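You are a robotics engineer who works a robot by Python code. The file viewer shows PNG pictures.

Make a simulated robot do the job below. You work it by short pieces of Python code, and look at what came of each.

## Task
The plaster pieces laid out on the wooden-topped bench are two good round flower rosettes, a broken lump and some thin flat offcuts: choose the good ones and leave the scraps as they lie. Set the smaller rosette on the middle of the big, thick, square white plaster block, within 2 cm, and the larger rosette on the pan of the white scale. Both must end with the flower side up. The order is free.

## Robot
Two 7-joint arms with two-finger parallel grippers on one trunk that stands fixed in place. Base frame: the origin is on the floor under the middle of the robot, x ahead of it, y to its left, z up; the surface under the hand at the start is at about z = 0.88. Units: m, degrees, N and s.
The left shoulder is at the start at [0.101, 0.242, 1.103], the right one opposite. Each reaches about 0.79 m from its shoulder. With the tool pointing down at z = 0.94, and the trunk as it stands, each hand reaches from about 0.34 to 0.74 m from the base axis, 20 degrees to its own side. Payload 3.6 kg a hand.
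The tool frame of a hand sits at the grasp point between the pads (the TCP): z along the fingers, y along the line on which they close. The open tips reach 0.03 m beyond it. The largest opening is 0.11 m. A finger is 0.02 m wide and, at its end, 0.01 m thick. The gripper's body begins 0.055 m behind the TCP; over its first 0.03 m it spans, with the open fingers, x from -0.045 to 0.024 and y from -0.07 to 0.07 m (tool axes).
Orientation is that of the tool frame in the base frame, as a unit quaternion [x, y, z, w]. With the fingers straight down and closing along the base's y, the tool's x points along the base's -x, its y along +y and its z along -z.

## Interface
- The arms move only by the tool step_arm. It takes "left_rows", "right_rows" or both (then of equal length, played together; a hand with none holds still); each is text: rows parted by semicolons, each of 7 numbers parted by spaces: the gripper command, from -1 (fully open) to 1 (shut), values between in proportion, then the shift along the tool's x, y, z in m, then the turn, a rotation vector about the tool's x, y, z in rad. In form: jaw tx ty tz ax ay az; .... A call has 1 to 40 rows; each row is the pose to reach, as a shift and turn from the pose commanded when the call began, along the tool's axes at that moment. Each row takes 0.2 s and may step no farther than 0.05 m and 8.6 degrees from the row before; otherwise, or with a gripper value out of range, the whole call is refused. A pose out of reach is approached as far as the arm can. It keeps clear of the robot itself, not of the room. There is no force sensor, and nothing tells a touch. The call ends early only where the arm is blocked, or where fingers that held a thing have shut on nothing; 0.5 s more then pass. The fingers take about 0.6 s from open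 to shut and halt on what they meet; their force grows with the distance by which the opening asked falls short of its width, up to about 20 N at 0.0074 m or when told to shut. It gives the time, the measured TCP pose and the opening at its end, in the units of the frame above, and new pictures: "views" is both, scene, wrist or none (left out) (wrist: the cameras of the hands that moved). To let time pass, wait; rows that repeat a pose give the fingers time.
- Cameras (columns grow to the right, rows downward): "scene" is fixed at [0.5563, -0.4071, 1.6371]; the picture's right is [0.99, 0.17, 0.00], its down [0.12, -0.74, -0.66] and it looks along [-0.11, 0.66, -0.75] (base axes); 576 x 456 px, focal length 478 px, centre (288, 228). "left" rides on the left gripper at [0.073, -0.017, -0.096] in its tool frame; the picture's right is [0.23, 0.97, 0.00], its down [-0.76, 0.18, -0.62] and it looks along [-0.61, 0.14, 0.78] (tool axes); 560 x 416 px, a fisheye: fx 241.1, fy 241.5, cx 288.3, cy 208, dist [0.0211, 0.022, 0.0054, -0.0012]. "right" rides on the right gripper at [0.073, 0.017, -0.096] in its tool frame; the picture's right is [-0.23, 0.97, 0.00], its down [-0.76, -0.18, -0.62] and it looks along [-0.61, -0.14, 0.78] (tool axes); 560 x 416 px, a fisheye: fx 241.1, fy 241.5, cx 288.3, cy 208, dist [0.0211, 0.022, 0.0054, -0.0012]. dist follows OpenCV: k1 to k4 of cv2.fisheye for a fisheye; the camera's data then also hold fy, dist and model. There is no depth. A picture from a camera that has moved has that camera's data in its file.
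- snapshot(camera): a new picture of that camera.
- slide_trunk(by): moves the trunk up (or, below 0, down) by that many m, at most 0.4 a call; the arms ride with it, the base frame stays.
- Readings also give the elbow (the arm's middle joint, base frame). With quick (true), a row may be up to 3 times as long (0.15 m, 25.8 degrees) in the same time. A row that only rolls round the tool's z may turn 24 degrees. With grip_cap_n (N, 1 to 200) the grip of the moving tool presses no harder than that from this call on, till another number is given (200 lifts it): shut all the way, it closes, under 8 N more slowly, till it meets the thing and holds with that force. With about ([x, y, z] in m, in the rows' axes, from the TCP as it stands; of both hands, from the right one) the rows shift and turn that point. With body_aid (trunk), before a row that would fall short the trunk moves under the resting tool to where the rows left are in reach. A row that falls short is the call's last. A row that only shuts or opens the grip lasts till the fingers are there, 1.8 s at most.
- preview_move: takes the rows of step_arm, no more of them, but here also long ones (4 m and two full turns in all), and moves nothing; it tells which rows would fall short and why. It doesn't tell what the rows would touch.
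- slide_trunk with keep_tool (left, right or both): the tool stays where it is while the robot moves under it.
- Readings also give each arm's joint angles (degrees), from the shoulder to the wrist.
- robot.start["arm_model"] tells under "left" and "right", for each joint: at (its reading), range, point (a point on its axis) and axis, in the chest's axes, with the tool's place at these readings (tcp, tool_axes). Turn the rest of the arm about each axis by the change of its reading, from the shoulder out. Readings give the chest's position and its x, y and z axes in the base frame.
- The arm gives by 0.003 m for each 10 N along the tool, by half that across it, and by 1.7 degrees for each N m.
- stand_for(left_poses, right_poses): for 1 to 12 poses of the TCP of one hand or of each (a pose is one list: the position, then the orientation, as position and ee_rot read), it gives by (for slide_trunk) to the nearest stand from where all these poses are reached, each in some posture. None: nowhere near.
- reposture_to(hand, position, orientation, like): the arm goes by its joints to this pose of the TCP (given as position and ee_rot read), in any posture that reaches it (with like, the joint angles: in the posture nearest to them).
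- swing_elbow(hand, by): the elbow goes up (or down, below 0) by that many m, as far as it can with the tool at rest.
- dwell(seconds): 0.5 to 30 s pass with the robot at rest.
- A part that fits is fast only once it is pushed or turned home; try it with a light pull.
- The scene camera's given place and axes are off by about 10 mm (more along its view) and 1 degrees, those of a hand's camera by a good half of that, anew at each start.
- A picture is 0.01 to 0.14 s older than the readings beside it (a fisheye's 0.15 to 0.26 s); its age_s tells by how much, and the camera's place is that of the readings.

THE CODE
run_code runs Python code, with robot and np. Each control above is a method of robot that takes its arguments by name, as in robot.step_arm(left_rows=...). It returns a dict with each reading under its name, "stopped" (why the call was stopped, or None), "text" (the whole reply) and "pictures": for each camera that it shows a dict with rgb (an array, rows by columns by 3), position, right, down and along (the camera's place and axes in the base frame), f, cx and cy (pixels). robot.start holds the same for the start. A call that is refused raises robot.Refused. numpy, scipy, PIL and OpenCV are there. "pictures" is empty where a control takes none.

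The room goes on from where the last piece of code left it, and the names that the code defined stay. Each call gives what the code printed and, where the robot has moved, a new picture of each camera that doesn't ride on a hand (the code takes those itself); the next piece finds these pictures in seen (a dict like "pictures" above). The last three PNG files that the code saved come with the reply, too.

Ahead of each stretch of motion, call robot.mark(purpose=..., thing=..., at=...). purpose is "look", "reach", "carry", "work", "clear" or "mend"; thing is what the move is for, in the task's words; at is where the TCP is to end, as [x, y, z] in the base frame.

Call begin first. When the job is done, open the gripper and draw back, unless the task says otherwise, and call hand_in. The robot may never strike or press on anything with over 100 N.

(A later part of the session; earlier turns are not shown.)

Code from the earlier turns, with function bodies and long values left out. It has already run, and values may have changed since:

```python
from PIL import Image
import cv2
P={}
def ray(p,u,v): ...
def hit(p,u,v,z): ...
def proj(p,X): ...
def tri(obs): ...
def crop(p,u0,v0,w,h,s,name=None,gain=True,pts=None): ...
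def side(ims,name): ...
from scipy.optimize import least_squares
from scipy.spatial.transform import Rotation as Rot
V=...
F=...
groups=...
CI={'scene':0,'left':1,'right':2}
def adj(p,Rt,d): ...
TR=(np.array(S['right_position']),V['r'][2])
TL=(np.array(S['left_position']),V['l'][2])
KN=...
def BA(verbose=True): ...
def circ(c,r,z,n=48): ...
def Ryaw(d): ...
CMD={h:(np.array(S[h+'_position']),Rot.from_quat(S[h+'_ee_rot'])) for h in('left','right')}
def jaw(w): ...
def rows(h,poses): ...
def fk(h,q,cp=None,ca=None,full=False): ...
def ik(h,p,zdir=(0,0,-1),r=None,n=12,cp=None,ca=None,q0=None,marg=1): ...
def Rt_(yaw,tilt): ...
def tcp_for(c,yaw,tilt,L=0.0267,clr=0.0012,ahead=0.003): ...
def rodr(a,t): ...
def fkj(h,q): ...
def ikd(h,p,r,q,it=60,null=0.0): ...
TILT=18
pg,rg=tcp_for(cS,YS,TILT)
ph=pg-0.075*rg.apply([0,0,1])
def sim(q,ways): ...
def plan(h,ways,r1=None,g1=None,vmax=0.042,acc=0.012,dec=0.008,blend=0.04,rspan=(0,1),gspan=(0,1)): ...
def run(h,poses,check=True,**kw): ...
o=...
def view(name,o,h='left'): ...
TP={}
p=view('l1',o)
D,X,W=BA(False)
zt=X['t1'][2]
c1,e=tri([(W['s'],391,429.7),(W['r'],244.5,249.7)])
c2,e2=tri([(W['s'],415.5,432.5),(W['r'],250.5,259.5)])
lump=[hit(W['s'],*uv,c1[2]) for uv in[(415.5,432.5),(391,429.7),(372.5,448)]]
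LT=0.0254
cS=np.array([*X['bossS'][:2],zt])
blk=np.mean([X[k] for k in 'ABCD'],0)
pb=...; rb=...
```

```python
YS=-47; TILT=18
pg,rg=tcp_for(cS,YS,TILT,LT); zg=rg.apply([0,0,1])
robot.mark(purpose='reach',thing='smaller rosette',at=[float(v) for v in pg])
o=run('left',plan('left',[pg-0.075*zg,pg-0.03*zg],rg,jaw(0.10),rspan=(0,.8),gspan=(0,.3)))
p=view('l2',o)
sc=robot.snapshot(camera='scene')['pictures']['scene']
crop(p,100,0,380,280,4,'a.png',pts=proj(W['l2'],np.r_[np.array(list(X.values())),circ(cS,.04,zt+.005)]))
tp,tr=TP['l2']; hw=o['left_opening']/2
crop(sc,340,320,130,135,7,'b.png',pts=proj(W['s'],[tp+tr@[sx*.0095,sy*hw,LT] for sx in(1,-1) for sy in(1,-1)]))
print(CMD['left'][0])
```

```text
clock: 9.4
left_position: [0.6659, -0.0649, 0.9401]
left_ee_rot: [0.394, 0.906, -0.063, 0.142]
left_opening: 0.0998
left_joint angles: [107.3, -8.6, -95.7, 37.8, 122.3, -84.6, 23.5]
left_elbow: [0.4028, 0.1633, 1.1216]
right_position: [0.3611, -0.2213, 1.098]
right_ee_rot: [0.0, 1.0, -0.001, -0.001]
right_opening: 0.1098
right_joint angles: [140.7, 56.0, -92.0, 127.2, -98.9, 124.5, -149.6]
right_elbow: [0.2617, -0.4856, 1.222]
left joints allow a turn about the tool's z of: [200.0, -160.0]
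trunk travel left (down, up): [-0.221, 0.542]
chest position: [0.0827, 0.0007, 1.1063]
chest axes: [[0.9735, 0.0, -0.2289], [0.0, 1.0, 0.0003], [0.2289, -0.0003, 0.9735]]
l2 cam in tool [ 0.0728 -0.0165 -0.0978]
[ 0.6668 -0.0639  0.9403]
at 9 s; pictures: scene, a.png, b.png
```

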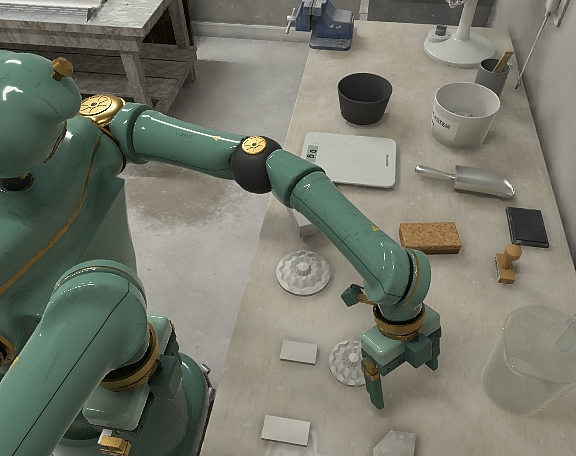

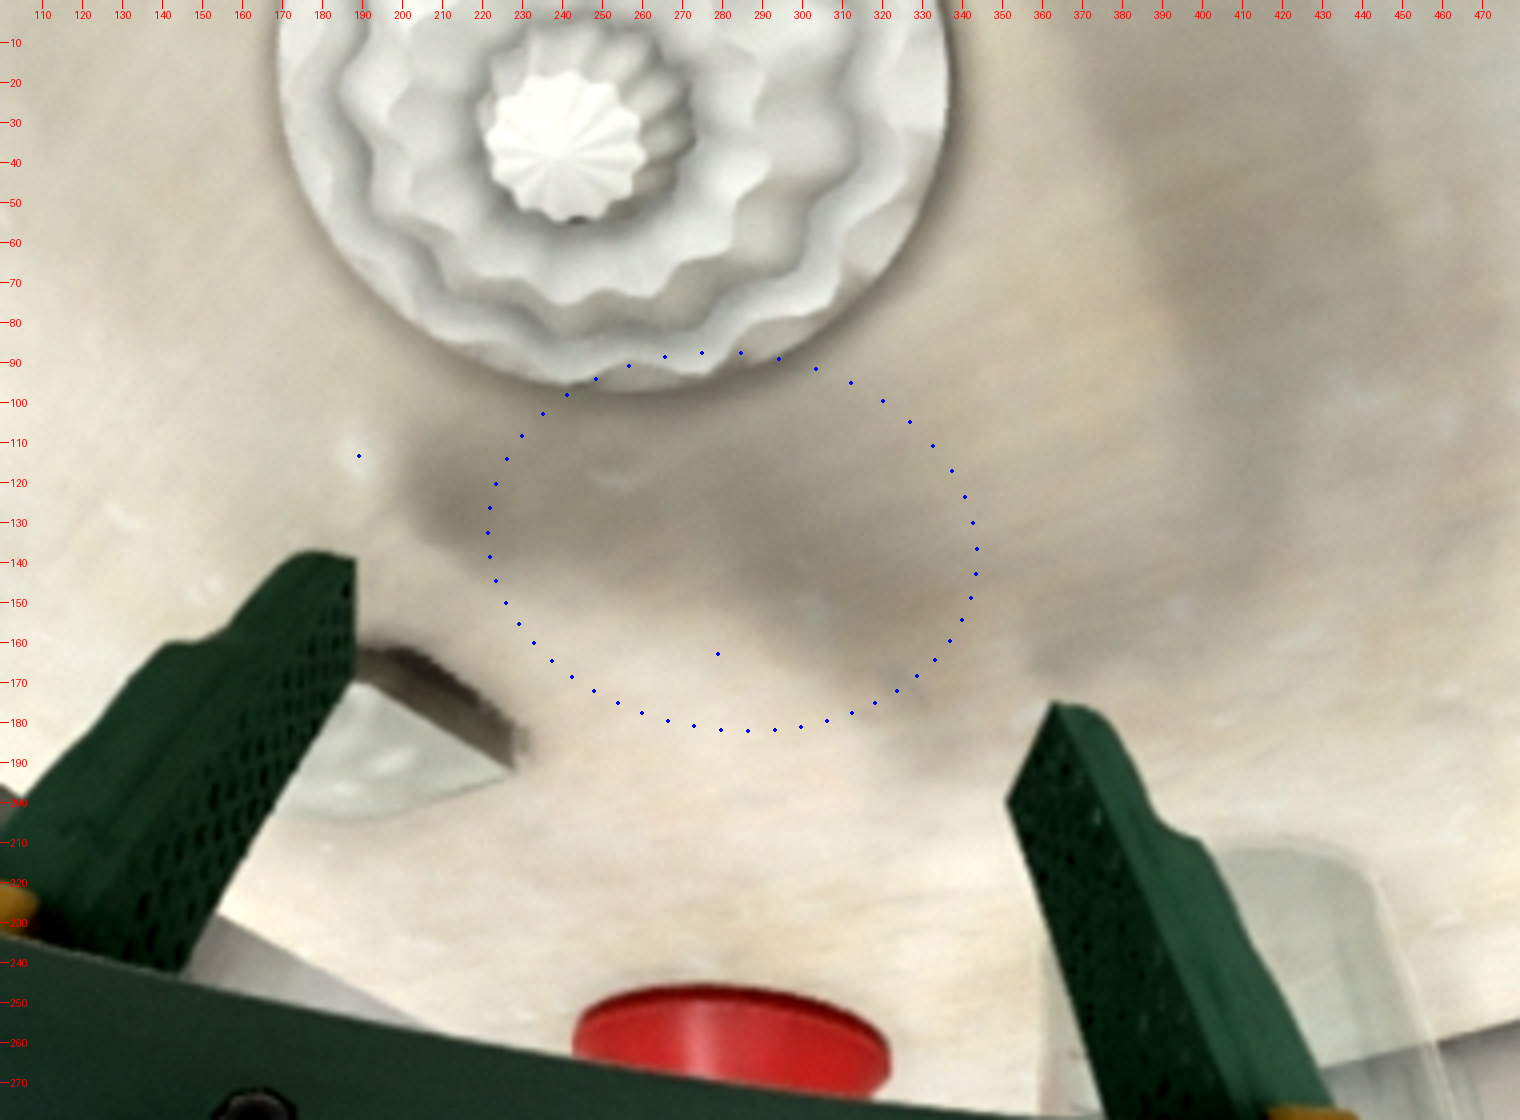

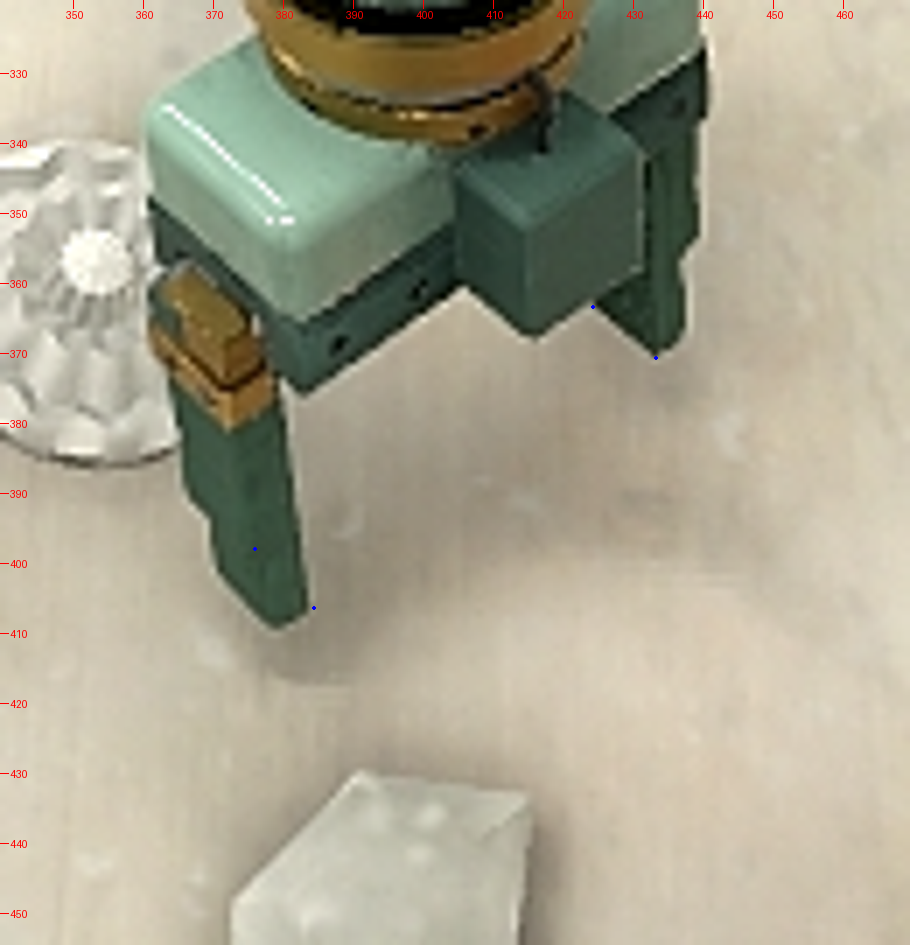

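```python
sc2=robot.snapshot(camera='scene')['pictures']['scene']; p2=robot.snapshot(camera='left')['pictures']['left']
print('still?',np.abs(cv2.blur(p2['rgb'].astype(float)-p['rgb'],(5,5))).max(),np.abs(cv2.blur(sc2['rgb'].astype(float)-sc['rgb'],(5,5))).max())
F['t2']['l2']=(188.7,113.7); F['bossS2']=dict(s=(353.3,357),l2=(239.5,37.3))
F['lump1']=dict(s=(415.5,432.7),l2=(228.5,192)); F['t3']=dict(s=(408.3,388.5),l2=(303,151.5)) if False else F['t2']
del F['t3']
KN+=[('l2',TP['l2'],-hw,1,(188.3,139),1.5),('l2',TP['l2'],hw,1,(362.8,174.7),1.5),('l2',TP['l2'],hw,-1,(350.8,200),1.5),('s',TP['l2'],hw,-1,(433,370.7),.8),('s',TP['l2'],-hw,-1,(383.5,406.6),.8)]
D,X,W=BA(False); zt=X['t1'][2]; print(zt,X['bossS2'],X['bossS'],X['bossL'],X['lump1'])
Q=np.array([hit(W['l2'],*uv,zt+.005) for uv in[(169,10),(172,40),(184,65),(205,84),(235,95),(260,97),(290,90),(315,74),(330,52),(336,25)]])
def cfit(Q):
    s=least_squares(lambda x:np.linalg.norm(Q[:,:2]-x[:2],axis=1)-x[2],[*Q[:,:2].mean(0),.04]); return s.x,np.abs(s.fun).max()
print(cfit(Q))
d=np.abs(sc2['rgb'].astype(int)-P['scene']['rgb']).clip(0,80)*3
side([Image.fromarray(sc2['rgb']),Image.fromarray(d.astype(np.uint8))],'a.png')
c2=np.array([*X['bossS2'][:2],zt])
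crop(p2,140,0,230,120,6,'b.png',pts=proj(W['l2'],circ(c2,.04,zt+.005)))
pr=robot.snapshot(camera='right')['pictures']['right']; crop(pr,0,0,560,300,3,'c.png',gain=False)
```

```text
still? 12.24 1.52
cost 46.51350998817641 L,w [0.0253 0.0095] [0.0018 0.0002]
[[ 0.0038  0.0087 -0.0066 -0.0097  0.0203 -0.    ]
 [-0.0057  0.0072  0.0042 -0.0049  0.0011 -0.0055]
 [ 0.0011  0.003  -0.0031  0.0032 -0.009  -0.002 ]]
0.8834833500322661 [ 0.6038 -0.0376  0.9191] [ 0.6749 -0.0721  0.9073] [0.4823 0.1356 0.9072] [ 0.6896 -0.1345  0.8951]
(array([ 0.605 , -0.0424,  0.0407]), np.float64(0.0006837002535628051))
at 9 s; pictures: a.png, b.png, c.png
```

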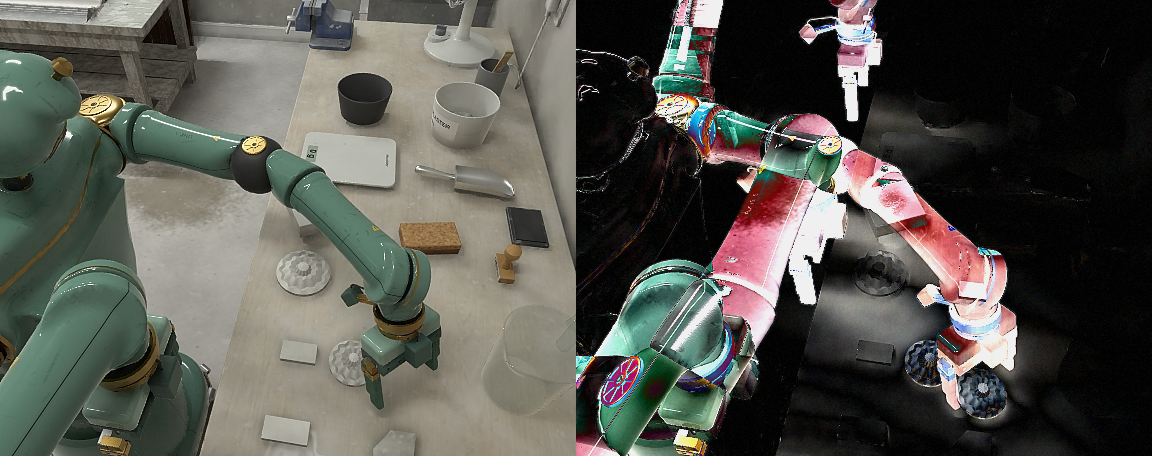

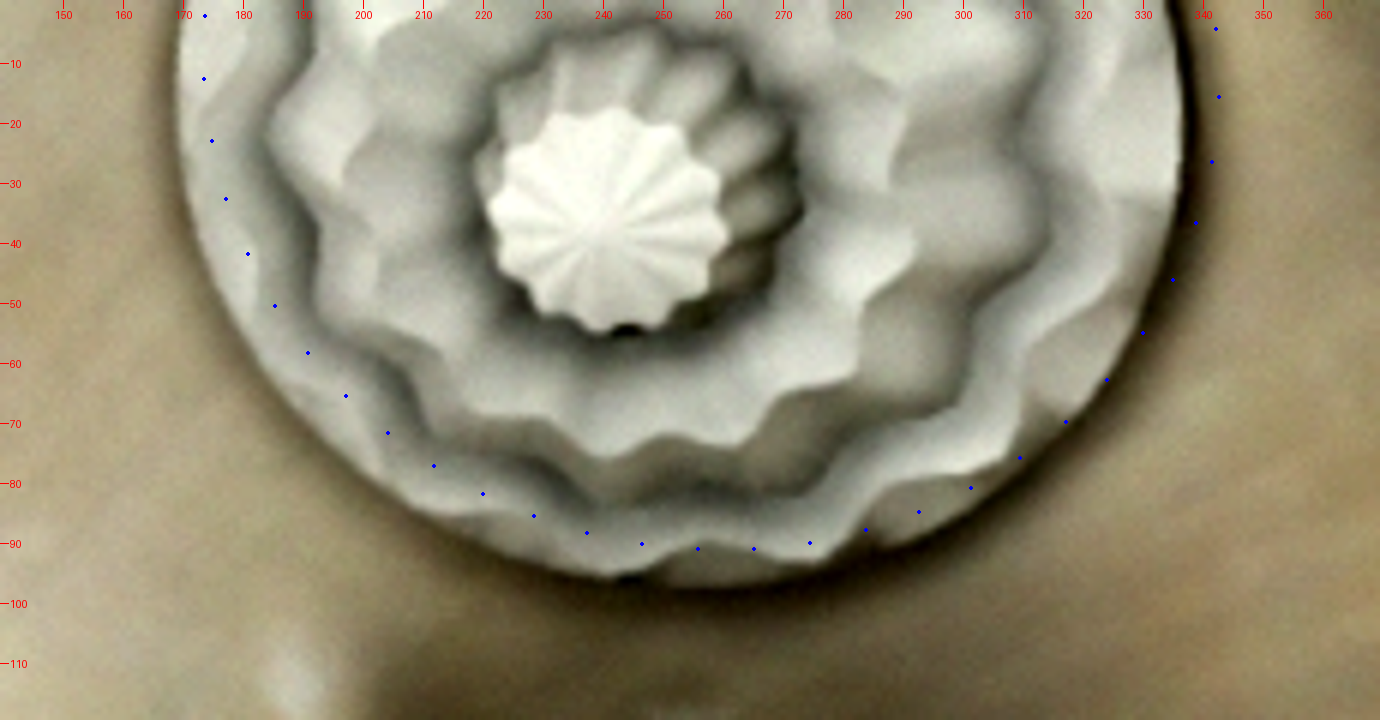

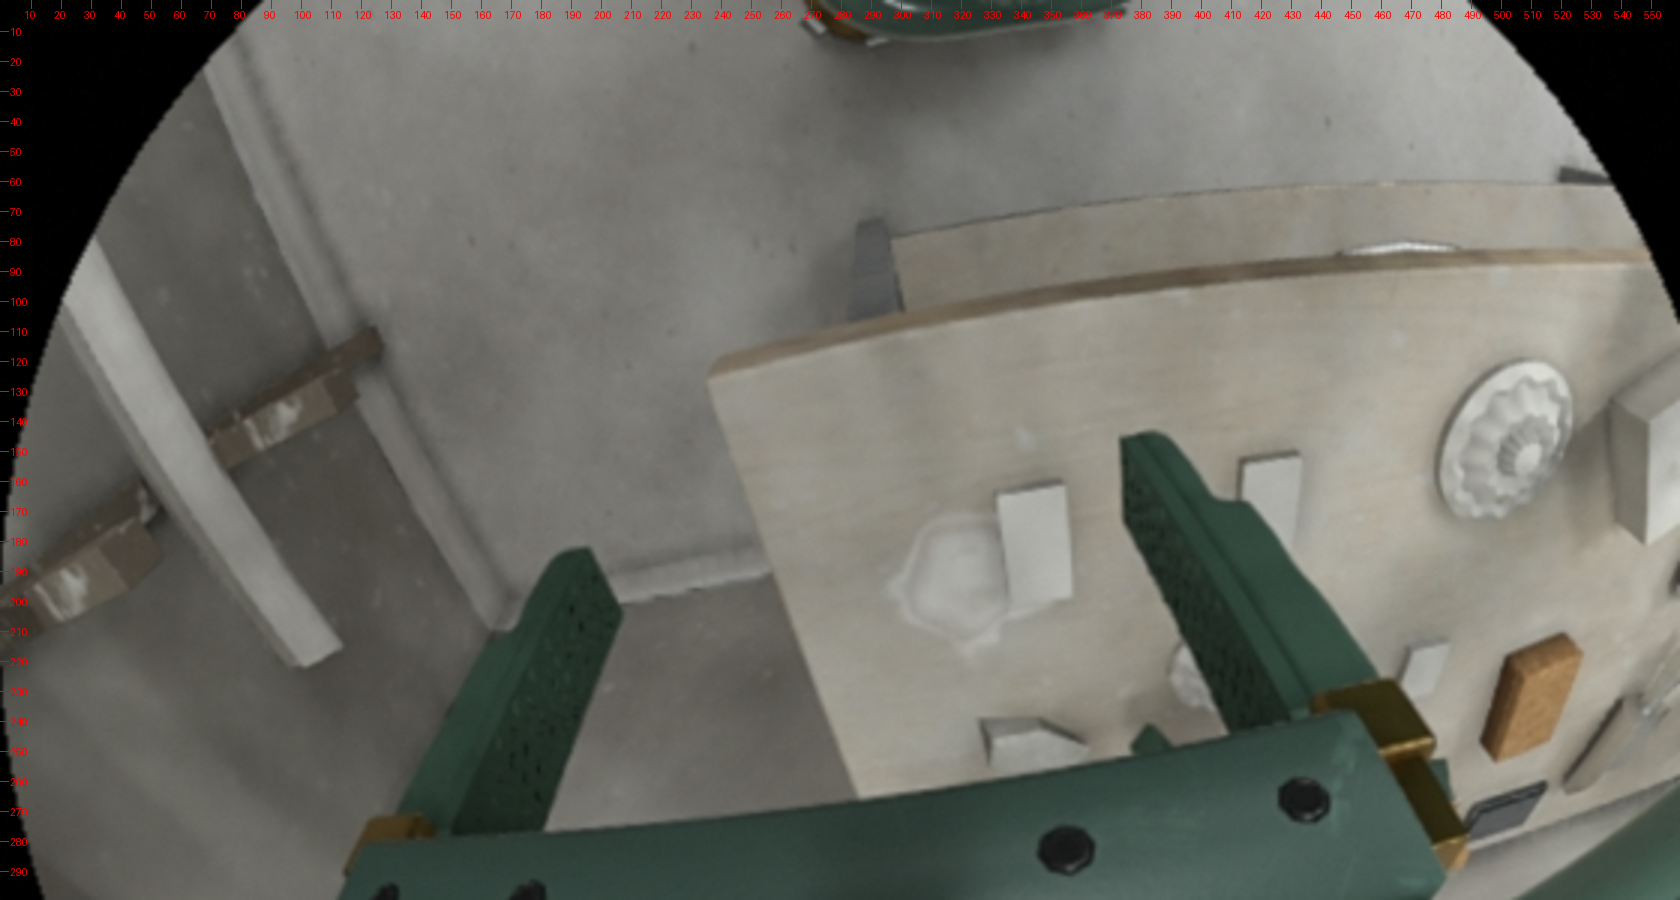

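```python
import time
print(p['age_s'],p2['age_s'],sc['age_s'],sc2['age_s'])
print(hit(W['s'],353.3,357,.9073),hit(W['l2'],239.5,37.3,.9073))
del F['bossS2']
D,X,W=BA(False); zt=X['t1'][2]
print(hit(W['s'],353.3,357,.9073),hit(W['l2'],239.5,37.3,.9073),tri([(W['s'],353.3,357),(W['l2'],239.5,37.3)]))
time.sleep(1.0)
sc3=robot.snapshot(camera='scene')['pictures']['scene']; p3=robot.snapshot(camera='left')['pictures']['left']
side([crop(x,315,325,70,70,6) for x in(sc,sc2,sc3)],'a.png')
side([crop(x,160,0,190,120,3) for x in(p,p2,p3)],'b.png')
```

```text
0.18 0.18 0.098 0.098
[ 0.5903 -0.0338  0.9073] [ 0.605  -0.042   0.9073]
cost 19.76280344465656 L,w [0.0253 0.0094] [0.0018 0.0002]
[[ 0.0035  0.009  -0.0072 -0.0096  0.0205 -0.0002]
 [-0.0059  0.0074  0.0042 -0.0038  0.0023 -0.0054]
 [ 0.001   0.003  -0.0032  0.0033 -0.0085 -0.0021]]
[ 0.5899 -0.0337  0.9073] [ 0.6051 -0.0421  0.9073] (array([ 0.5968, -0.0383,  0.9178]), [np.float64(0.007372347060209566), np.float64(0.007372347060209478)])
at 9 s; pictures: a.png, b.png
```

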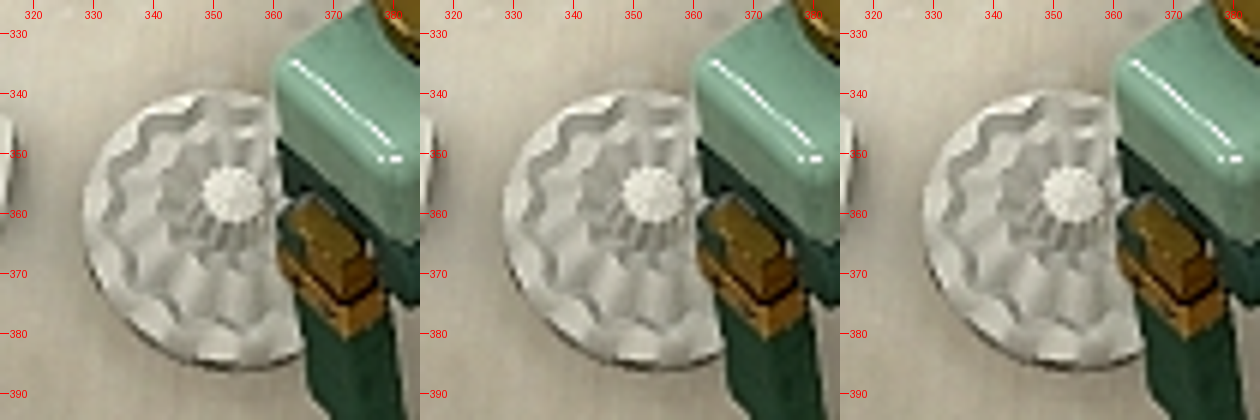

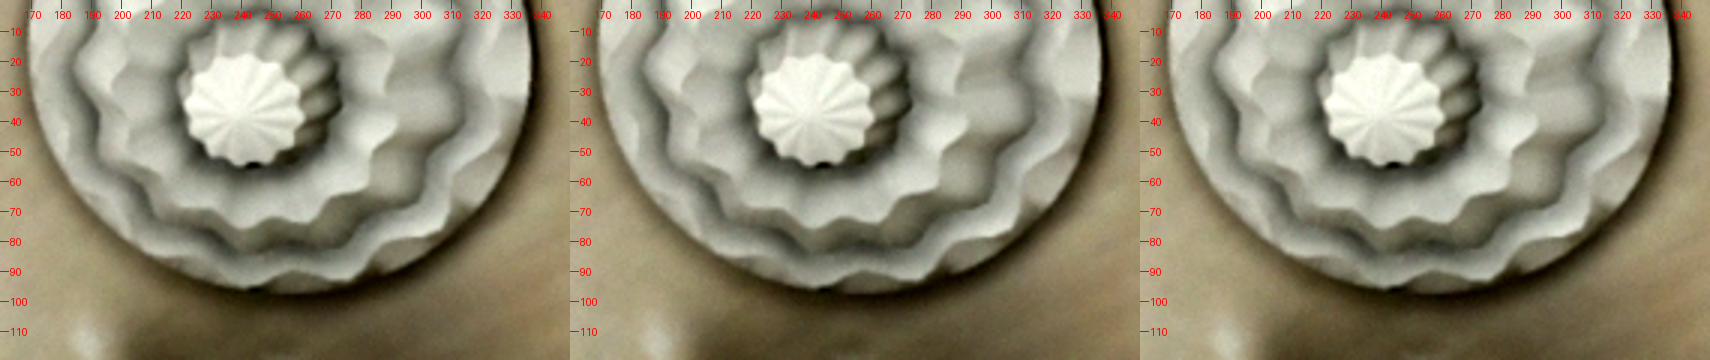

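```python
o=robot.dwell(seconds=0.8); print(o['clock'],o['left_position'])
p=view('l3',o); sc=robot.snapshot(camera='scene')['pictures']['scene']
side([crop(sc,270,310,110,90,7),crop(p,130,0,240,130,4)],'a.png')
```

```text
10.2 [0.666, -0.0647, 0.9404]
l3 cam in tool [ 0.0728 -0.0164 -0.0977]
at 10 s; pictures: scene, a.png
```

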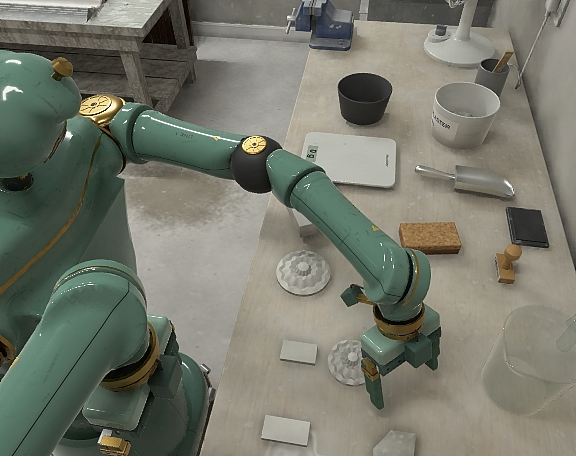

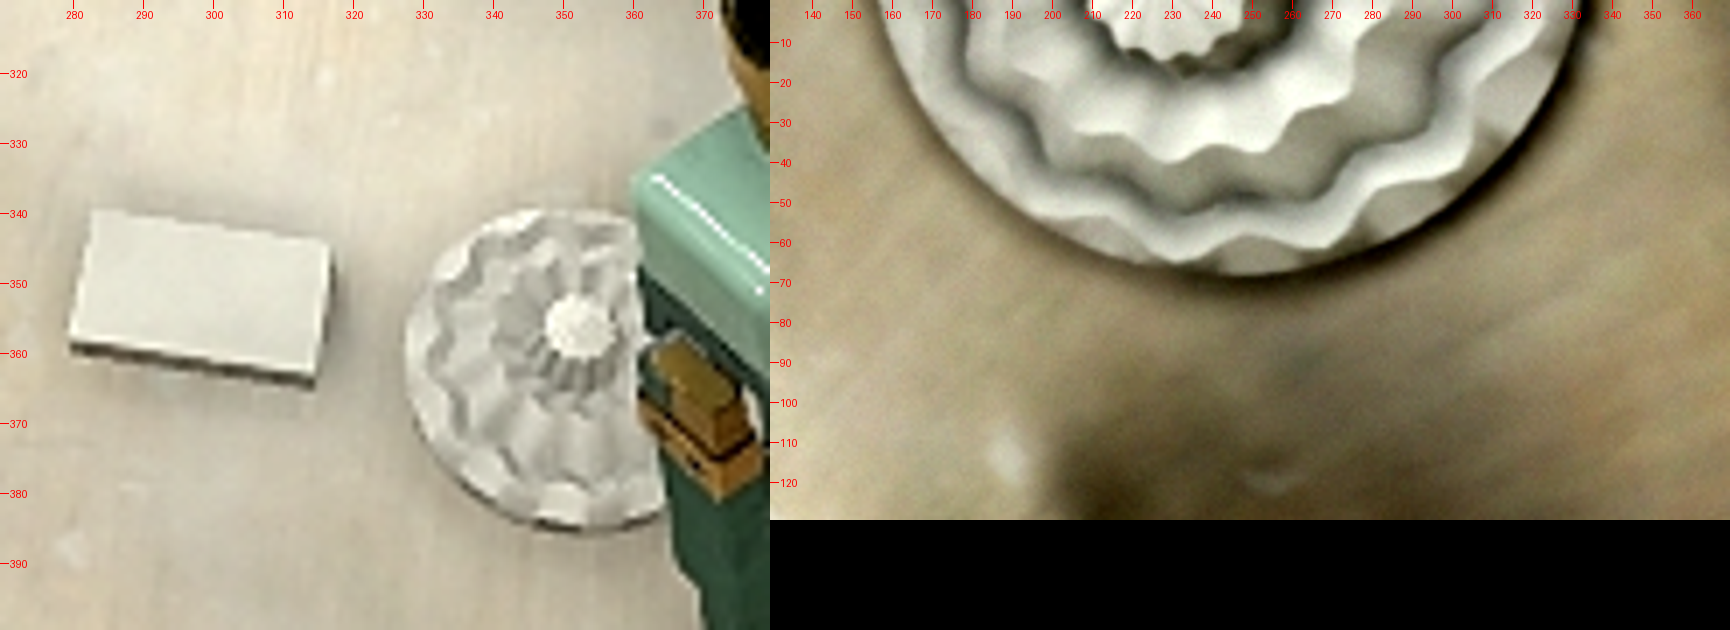

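```python
Q=np.array([hit(W['l3'],*uv,zt+.005) for uv in[(157.5,2),(163,22),(175,41),(200,60),(225,66.5),(250,68),(280,63),(305,49),(322,29),(331,5)]])
print(cfit(Q),hit(W['s'],352.3,356.2,.9073))
cS=np.array([*hit(W['s'],352.3,356.2,.9073)[:2],zt])
for yaw in(-47,-30,-15):
  for tilt in(0,4,8):
    p_,r_=tcp_for(cS,yaw,tilt,LT,ahead=.0095)
    print(yaw,tilt,ikd('left',p_,r_,[105,-11,-100,37,117,-80,39])[1].round(0),robot.preview_move(left_rows=rows('left',[(-1,p_-.03*r_.apply([0,0,1]),r_),(-1,p_,r_),(-1,p_+[0,0,.03],r_),(-1,[.485,.297,.99],r_),(-1,[.485,.297,.94],r_)]))['text'])
```

```text
(array([ 0.5888, -0.0343,  0.0412]), np.float64(0.000957299923759175)) [ 0.5882 -0.0325  0.9073]
-47 0 [ 108.   -3. -100.   56.  131. -102.   42.] every row is in reach
-47 4 [ 109.    0. -100.   62.  128.  -95.   43.] every row is in reach
-47 8 [ 109.    4. -101.   68.  124.  -89.   43.] every row is in reach
-30 0 [ 109.   -3. -102.   56.  133. -100.   59.] every row is in reach
-30 4 [ 110.   -0. -103.   63.  128.  -94.   60.] every row is in reach
-30 8 [ 111.    3. -104.   69.  124.  -88.   61.] every row is in reach
-15 0 [ 110.   -3. -103.   56.  134.  -99.   73.] every row is in reach
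-15 4 [ 111.   -1. -105.   63.  129.  -93.   75.] every row is in reach
-15 8 [ 113.    1. -106.   69.  125.  -88.   77.] every row is in reach
at 10 s; pictures: scene
```

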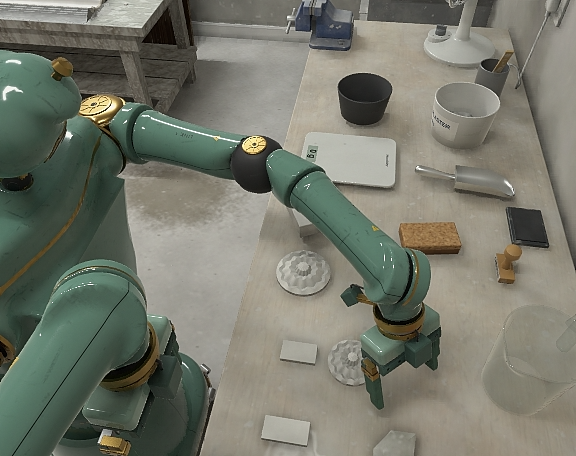

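```python
cS=np.array([.5885,-.0335,zt]); rg=Ryaw(-28); pg=cS+[0,0,LT+.0015]
robot.mark(purpose='reach',thing='smaller rosette',at=[float(v) for v in pg])
o=run('left',plan('left',[[*cS[:2],.942]],rg))
p=view('l4',o)
sc=robot.snapshot(camera='scene')['pictures']['scene']
crop(p,100,0,380,280,4,'a.png',pts=proj(W['l4'],np.r_[np.array(list(X.values())),circ(cS,.041,zt+.005),[[*cS[:2],.9073]]]))
tp,tr=TP['l4']; hw=o['left_opening']/2
crop(sc,280,290,130,125,7,'b.png',pts=proj(W['s'],[tp+tr@[sx*.0095,sy*hw,LT] for sx in(1,-1) for sy in(1,-1)]))
print(CMD['left'][0],tr[:,2])
```

```text
clock: 11.9
left_position: [0.5906, -0.0339, 0.9419]
left_ee_rot: [0.241, 0.971, 0.0, 0.002]
left_opening: 0.0998
left_joint angles: [113.7, -3.9, -104.1, 54.8, 138.4, -101.2, 59.9]
left_elbow: [0.4074, 0.193, 1.1523]
right_position: [0.3611, -0.2212, 1.098]
right_ee_rot: [0.0, 1.0, -0.001, -0.001]
right_opening: 0.1098
right_joint angles: [140.6, 56.0, -92.0, 127.3, -98.9, 124.4, -149.5]
right_elbow: [0.2617, -0.4856, 1.222]
left joints allow a turn about the tool's z of: [250.0, -120.0]
trunk travel left (down, up): [-0.221, 0.542]
chest position: [0.0818, -0.0011, 1.1079]
chest axes: [[0.9736, 0.0001, -0.2283], [0.0, 1.0, 0.0002], [0.2283, -0.0002, 0.9736]]
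l4 cam in tool [ 0.0746 -0.0152 -0.0958]
[ 0.5885 -0.0335  0.942 ] [ 0.0026 -0.     -1.    ]
at 12 s; pictures: scene, a.png, b.png
```

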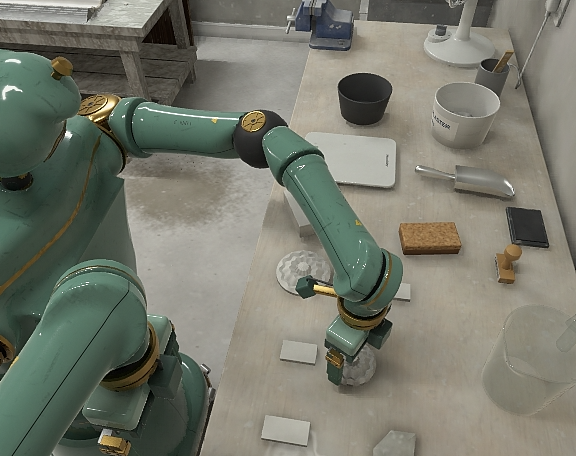

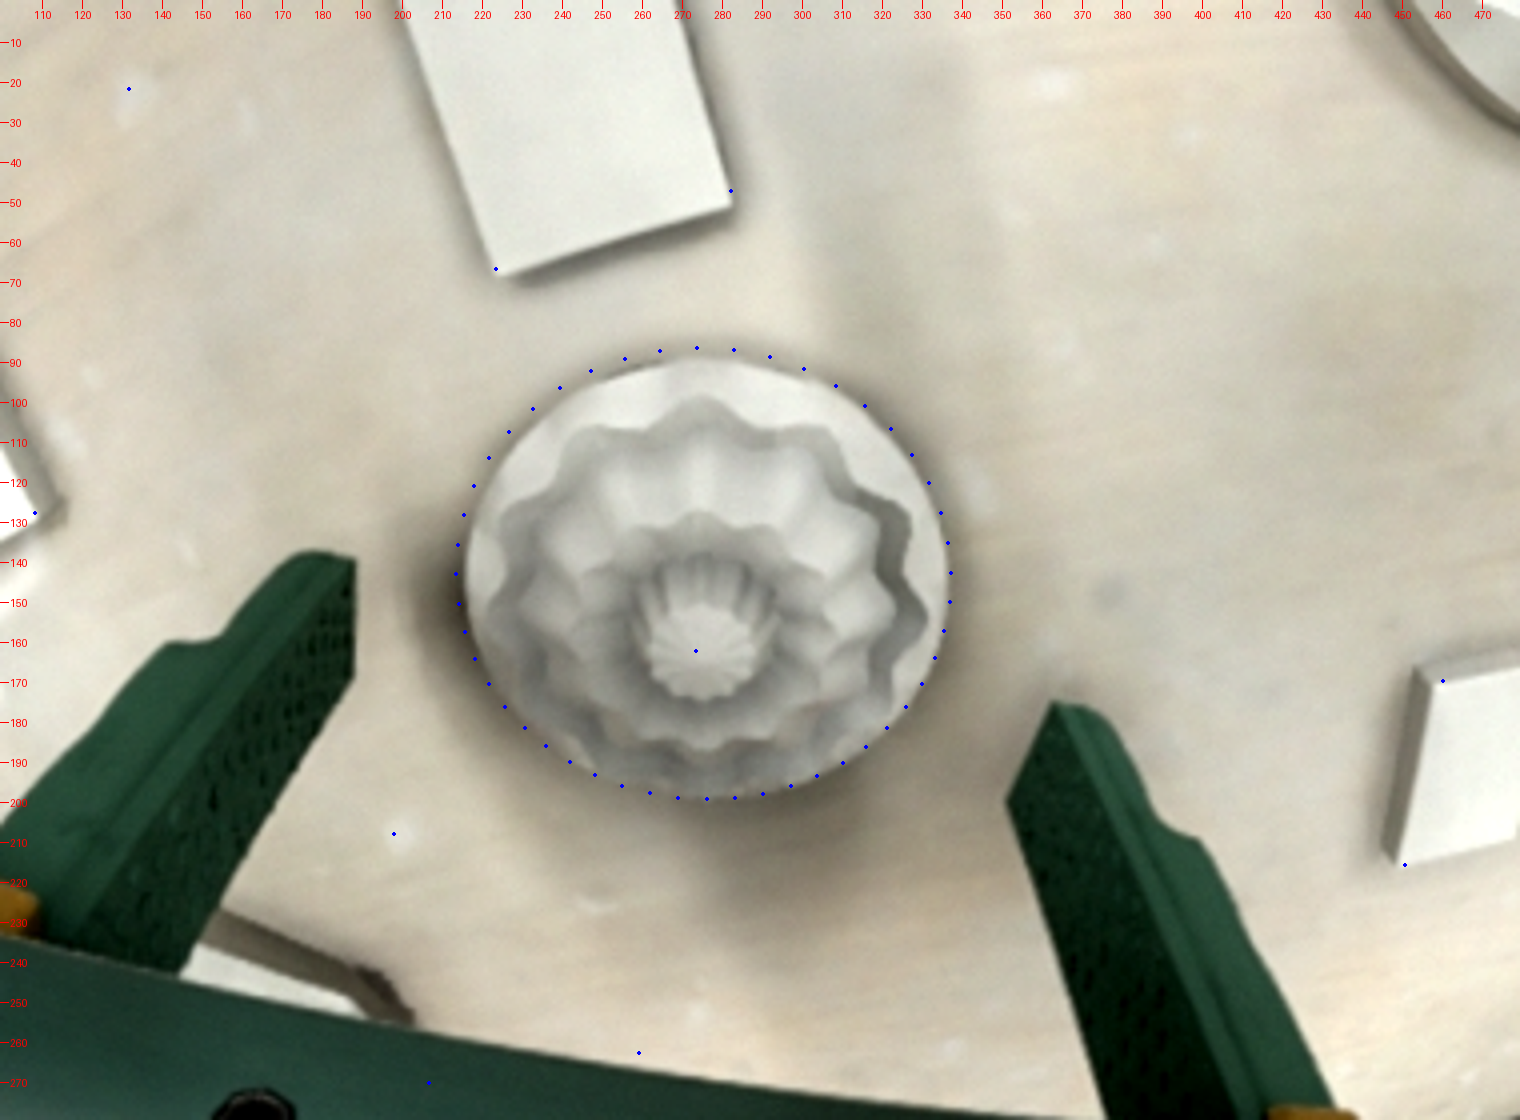

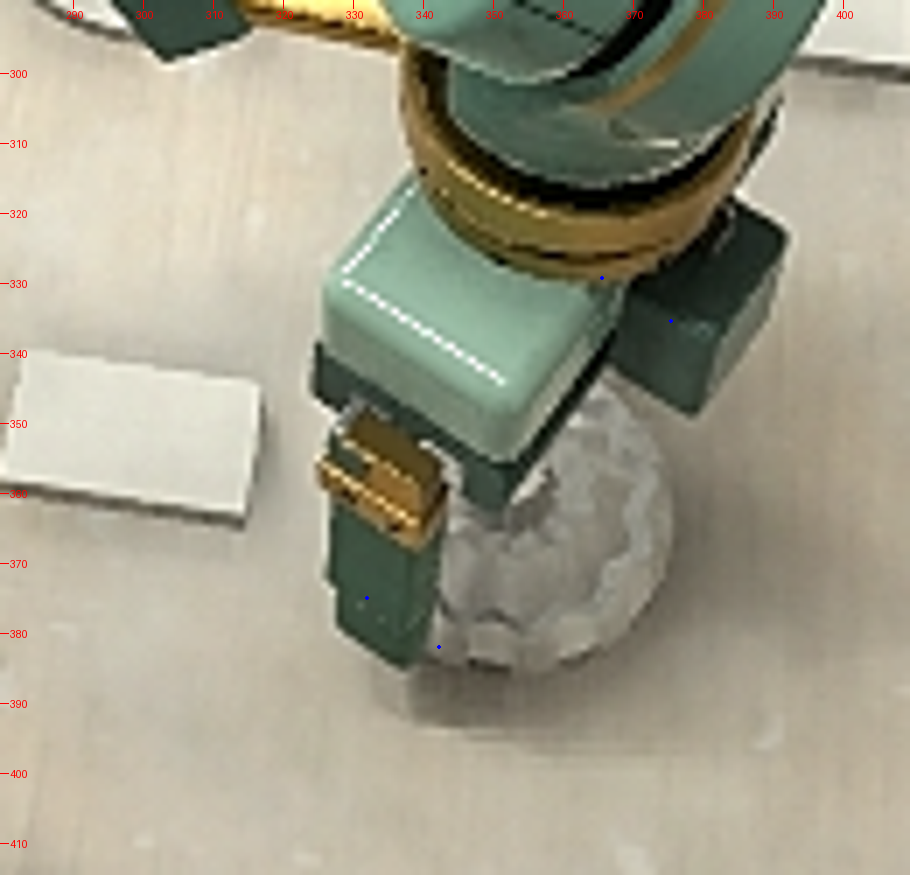

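```python
for k,uv in dict(o1b=(282.5,50.8),o1c=(223.8,68.8),o3d=(457.5,170.3),o3c=(449.3,216),t2=(199.3,208.3),t1=(132.8,23.5),o2b=(109.3,129)).items(): F[k]['l4']=uv
F['bossS2']=dict(s=(352.3,356.2),l4=(274.7,163.3))
TP['l']=TL; TP['r']=TR
tipobs={.1099:[(-1,1,(180.2,138)),(-1,-1,(180.2,167.5)),(1,1,(369.3,177)),(1,-1,(357.7,202))],.0998:[(-1,1,(188.3,139)),(-1,-1,(188.3,168.5)),(1,1,(362.8,174.7)),(1,-1,(350.8,200))]}
CAMT=np.array([.0733,-.0163,-.0964])
def BA2(show=[]):
    names=list(F); X0=[tri([(W[c],*uv) for c,uv in F[k].items()])[0] for k in names]
    vs=[c for c in V if c!='s']; n0=20+6*len(vs)
    def mk(x):
        D=x[:18].reshape(3,6); E=dict(zip(vs,x[20:n0].reshape(-1,6)))
        return D,E,{c:adj(p,Rt,D[CI[n]]+E.get(c,0)) for c,(p,n,Rt) in V.items()}
    def res(x):
        D,E,Wv=mk(x); X=dict(zip(names,x[n0:].reshape(-1,3))); r=[]; L,w=x[18:20]
        for k in names:
            for c,uv in F[k].items(): r+=list((proj(Wv[c],X[k])[0]-uv)/(0.8 if k[0]=='t' else 0.45))
        for c,(tp,tr),y,sx,uv,s in KN:
            if c in 'sr': r+=list((proj(Wv[c],tp+tr@[sx*w,y,L])[0]-uv)/s)
        q=adj(V['l'][0],TL[1],D[1]); t0=V['l'][0]['position']-TL[1]@CAMT
        for op,ob in tipobs.items():
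            for sy,sx,uv in ob: r+=list((proj(q,t0+TL[1]@[sx*w,sy*op/2,L])[0]-uv)/.6)
        for g in groups:
            z=np.array([X[k][2] for k in g]); r+=list((z-z.mean())/0.0003)
        r+=list(D[0,:3]/0.008)+list(D[0,3:]/0.014)+[(L-.03)/.003,(w-.01)/.001]
        for i in(1,2): r+=list(D[i,:3]/0.005)+list(D[i,3:]/0.008)
        for c in vs: r+=list(E[c][:3]/.0007)+list(E[c][3:]/.002)
        return np.array(r)
    s=least_squares(res,np.r_[D.ravel(),.026,.0095,np.zeros(6*len(vs)),np.ravel(X0)],loss='soft_l1',f_scale=2,x_scale='jac')
    Dn,E,Wn=mk(s.x); Xn=dict(zip(names,s.x[n0:].reshape(-1,3))); C=np.linalg.inv(s.jac.T@s.jac)
    a=np.zeros(len(s.x)); a[18]=1; a[n0+3*names.index('t2')+2]=1
    print('cost',s.cost,'L',s.x[18:20],'touch z',a@s.x,'+-',np.sqrt(a@C@a)); print(Dn); print(E)
    for k in show: print(k,Xn[k],{c:round(float(np.linalg.norm(proj(Wn[c],Xn[k])[0]-uv)),1) for c,uv in F[k].items()})
    return Dn,Xn,Wn,s.x[18]
F['o3db']=dict(s=(382,297.8),l4=(453,165.7),r=(369.7,215.8)); F['t4']=dict(l2=(254,119.5),l4=(248.5,225.5)); F['t5']=dict(l2=(303,151.5),l4=(273.7,252.7))
groups[2]+=['o3db','t4','t5']
D,X,W,LT=BA2(['t1','t2','t4','t5','o3db','Db','o1b','o3d','bossS2','bossL','A','btn'])
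zt=X['t2'][2]
```

```text
cost 28.22829513802929 L [0.0263 0.0095] touch z 0.9082857977675265 +- 0.0009288929539636085
[[ 0.0039  0.0083 -0.0069 -0.0103  0.0196 -0.0002]
 [-0.0063  0.0079  0.005  -0.0044  0.0021 -0.0063]
 [ 0.0011  0.0031 -0.002   0.004  -0.0094 -0.0021]]
{'l': array([ 0.0002,  0.0001, -0.    , -0.0002,  0.0006, -0.0005]), 'r': array([ 0.    ,  0.0001, -0.    ,  0.0002, -0.0005, -0.0001]), 'l1': array([ 0.0002, -0.0001,  0.0001,  0.0002,  0.0002,  0.0015]), 'l2': array([ 0.0005,  0.0006,  0.0002, -0.0007,  0.0006, -0.0005]), 'l3': array([-0., -0., -0.,  0., -0.,  0.]), 'l4': array([ 0.0009, -0.0006, -0.0008, -0.0003,  0.0001,  0.0004])}
t1 [ 0.4794 -0.0941  0.882 ] {'s': 0.0, 'r': 0.3, 'l4': 0.1}
t2 [ 0.6247 -0.1109  0.8819] {'s': 0.3, 'r': 0.2, 'l': 0.2, 'l2': 0.2, 'l4': 0.0}
t4 [ 0.6537 -0.0774  0.882 ] {'l2': 0.7, 'l4': 0.9}
t5 [ 0.6933 -0.0659  0.882 ] {'l2': 0.2, 'l4': 0.3}
o3db [0.6347 0.103  0.882 ] {'s': 0.1, 'l4': 0.1, 'r': 0.3}
Db [0.4632 0.2253 0.882 ] {'s': 0.0, 'r': 0.0}
o1b [ 0.5293 -0.0123  0.8905] {'s': 0.5, 'r': 0.4, 'l': 0.1, 'l1': 0.3, 'l4': 0.4}
o3d [0.6344 0.1029 0.8899] {'s': 0.3, 'r': 0.2, 'l1': 0.2, 'l4': 0.5}
bossS2 [ 0.5894 -0.0329  0.9063] {'s': 0.2, 'l4': 0.1}
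bossL [0.4829 0.1358 0.9054] {'s': 0.1, 'r': 0.1, 'l': 0.0}
A [0.4128 0.3214 0.9153] {'s': 0.2, 'l': 0.1, 'r': 0.1}
btn [0.454  0.4144 0.9005] {'s': 0.2, 'l': 0.1, 'r': 0.1}
at 12 s; pictures: none, as the robot has not moved
```

```python
pg=np.array([.5890,-.0330,.9097])
robot.mark(purpose='reach',thing='smaller rosette',at=[float(v) for v in pg])
ps=plan('left',[pg],dec=0.004)
ps+=[(jaw(.088),pg,rg),(jaw(.078),pg,rg),(jaw(.068),pg,rg),(jaw(.068),pg,rg)]
o=run('left',ps)
p=robot.snapshot(camera='left')['pictures']['left']; sc=robot.snapshot(camera='scene')['pictures']['scene']
pgrip=p
crop(p,130,50,300,230,5,'a.png'); crop(sc,300,320,100,90,8,'b.png')
```

```text
clock: 14.4
left_position: [0.5888, -0.0333, 0.9099]
left_ee_rot: [0.243, 0.97, 0.0, 0.0]
left_opening: 0.079
left_joint angles: [110.3, -4.0, -104.8, 55.1, 134.7, -98.2, 59.0]
left_elbow: [0.4092, 0.1907, 1.1327]
right_position: [0.3608, -0.2211, 1.0981]
right_ee_rot: [0.0, 1.0, -0.001, -0.001]
right_opening: 0.1098
right_joint angles: [140.6, 56.0, -92.0, 127.3, -98.9, 124.4, -149.5]
right_elbow: [0.2617, -0.4856, 1.222]
left joints allow a turn about the tool's z of: [250.0, -130.0]
trunk travel left (down, up): [-0.221, 0.542]
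chest position: [0.0815, -0.001, 1.1079]
chest axes: [[0.9737, 0.0, -0.228], [0.0, 1.0, 0.0001], [0.228, -0.0001, 0.9737]]
at 14 s; pictures: scene, a.png, b.png
```

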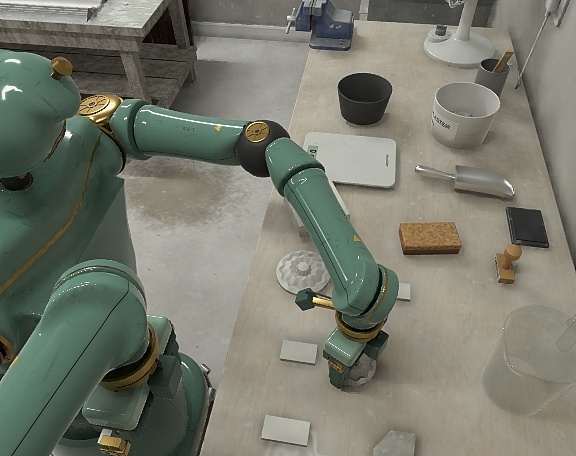

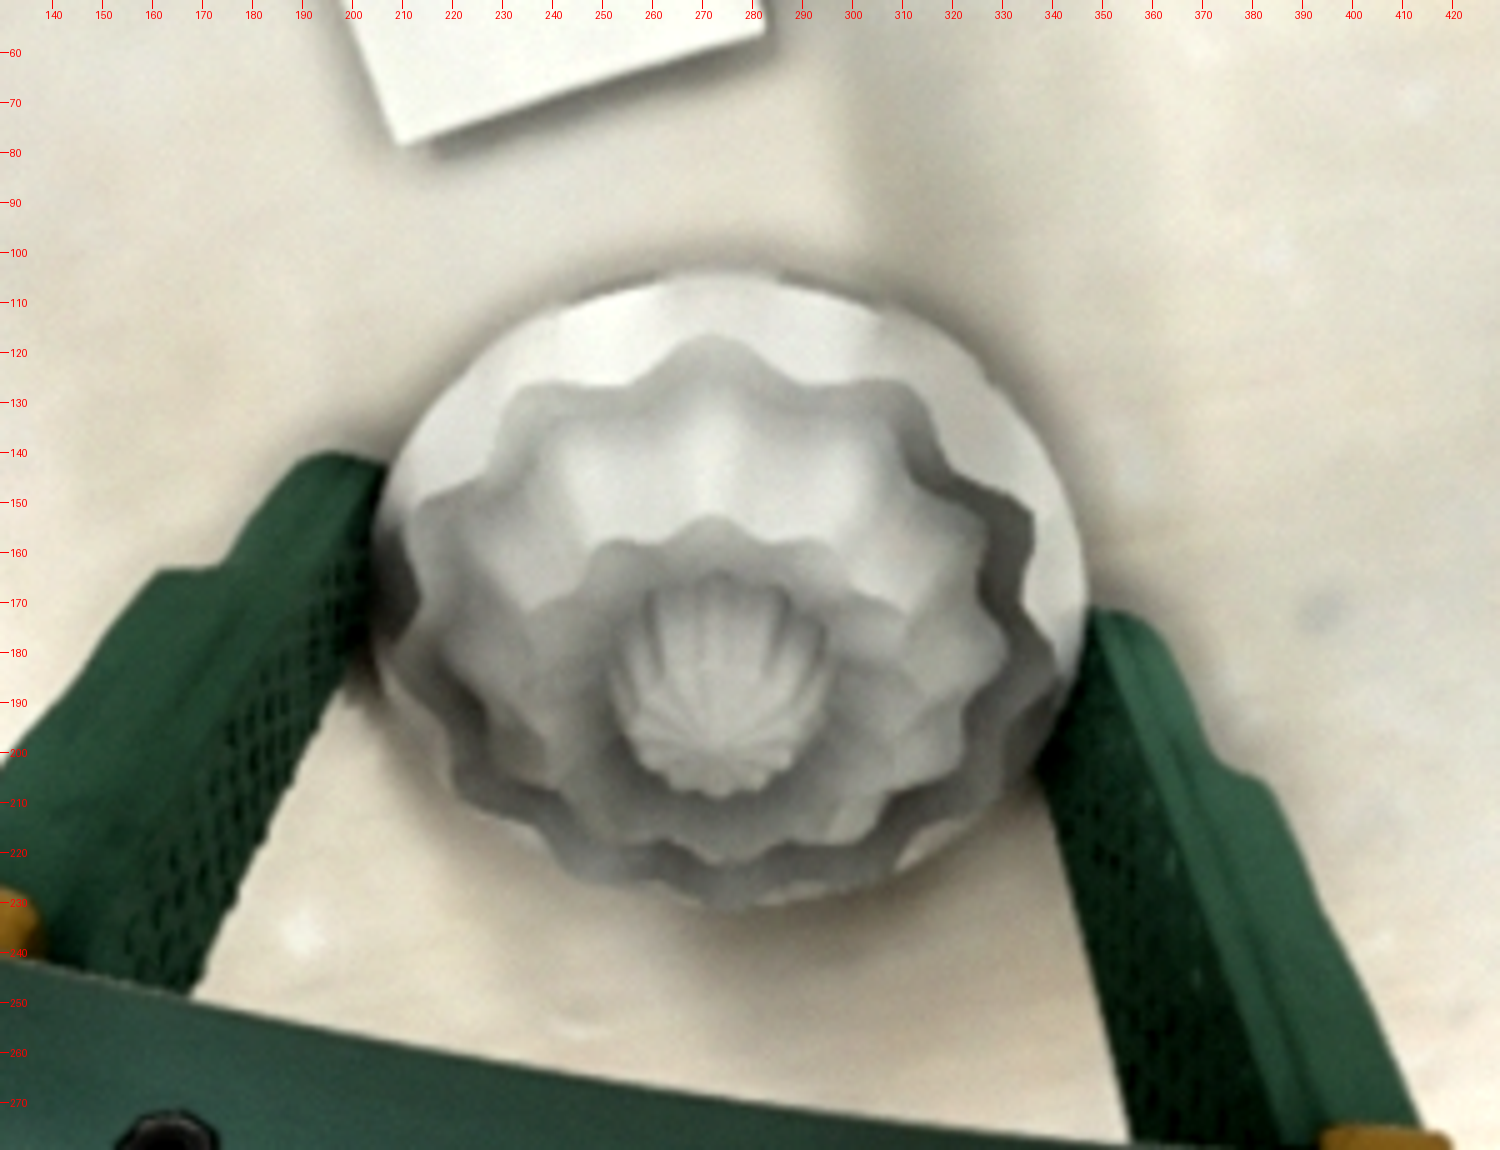

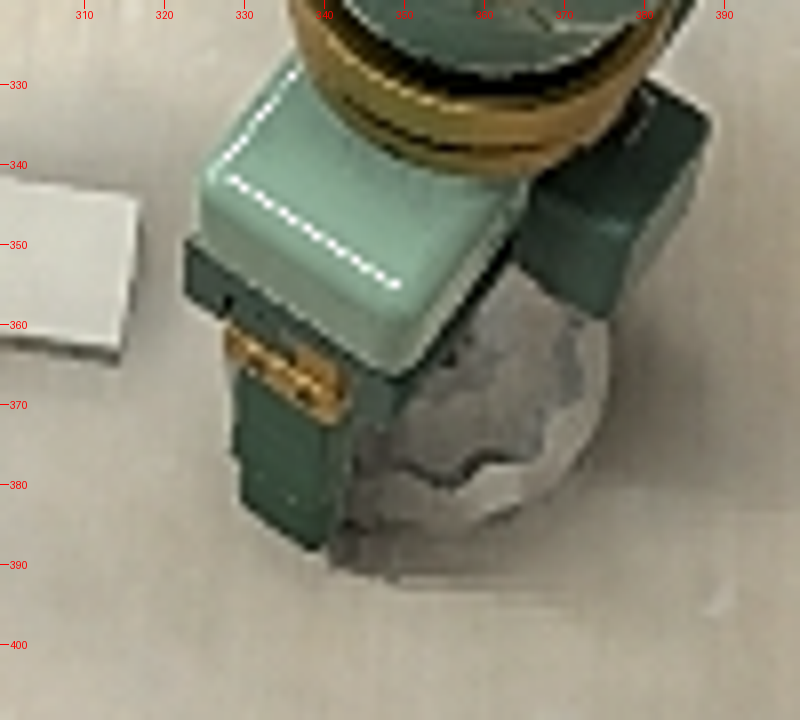

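```python
blk=np.mean([X[k] for k in 'ABCD'],0); print(blk)
pb=np.array([blk[0],blk[1],pg[2]+blk[2]-zt])
robot.mark(purpose='carry',thing='smaller rosette',at=[float(v) for v in pb])
o=run('left',plan('left',[pg+[0,0,.075],pb+[0,-.02,.05],pb+[0,0,.02]],acc=.006,vmax=.04))
p=view('l5',o); sc=robot.snapshot(camera='scene')['pictures']['scene']
crop(p,100,0,380,280,4,'a.png',pts=proj(W['l5'],np.array([X[k] for k in 'ABCD']))); crop(sc,265,150,110,100,8,'b.png',pts=proj(W['s'],np.array([X[k] for k in 'ABCD'])))
```

```text
[0.4855 0.2978 0.9154]
clock: 18.4
left_position: [0.4866, 0.2969, 0.9616]
left_ee_rot: [0.243, 0.97, 0.0, 0.0]
left_opening: 0.079
left_joint angles: [123.7, 59.5, -106.8, 110.1, 133.6, -106.0, 54.4]
left_elbow: [0.279, 0.4968, 1.1601]
right_position: [0.361, -0.2209, 1.0981]
right_ee_rot: [0.0, 1.0, -0.001, -0.001]
right_opening: 0.1098
right_joint angles: [140.4, 56.0, -92.1, 127.3, -99.0, 124.2, -149.4]
right_elbow: [0.2606, -0.4837, 1.2232]
left joints allow a turn about the tool's z of: [260.0, -130.0]
trunk travel left (down, up): [-0.221, 0.542]
chest position: [0.0816, 0.0002, 1.1082]
chest axes: [[0.9739, 0.0, -0.2271], [0.0, 1.0, 0.0], [0.2271, 0.0, 0.9739]]
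l5 cam in tool [ 0.0732 -0.0162 -0.097 ]
at 18 s; pictures: scene, a.png, b.png
```

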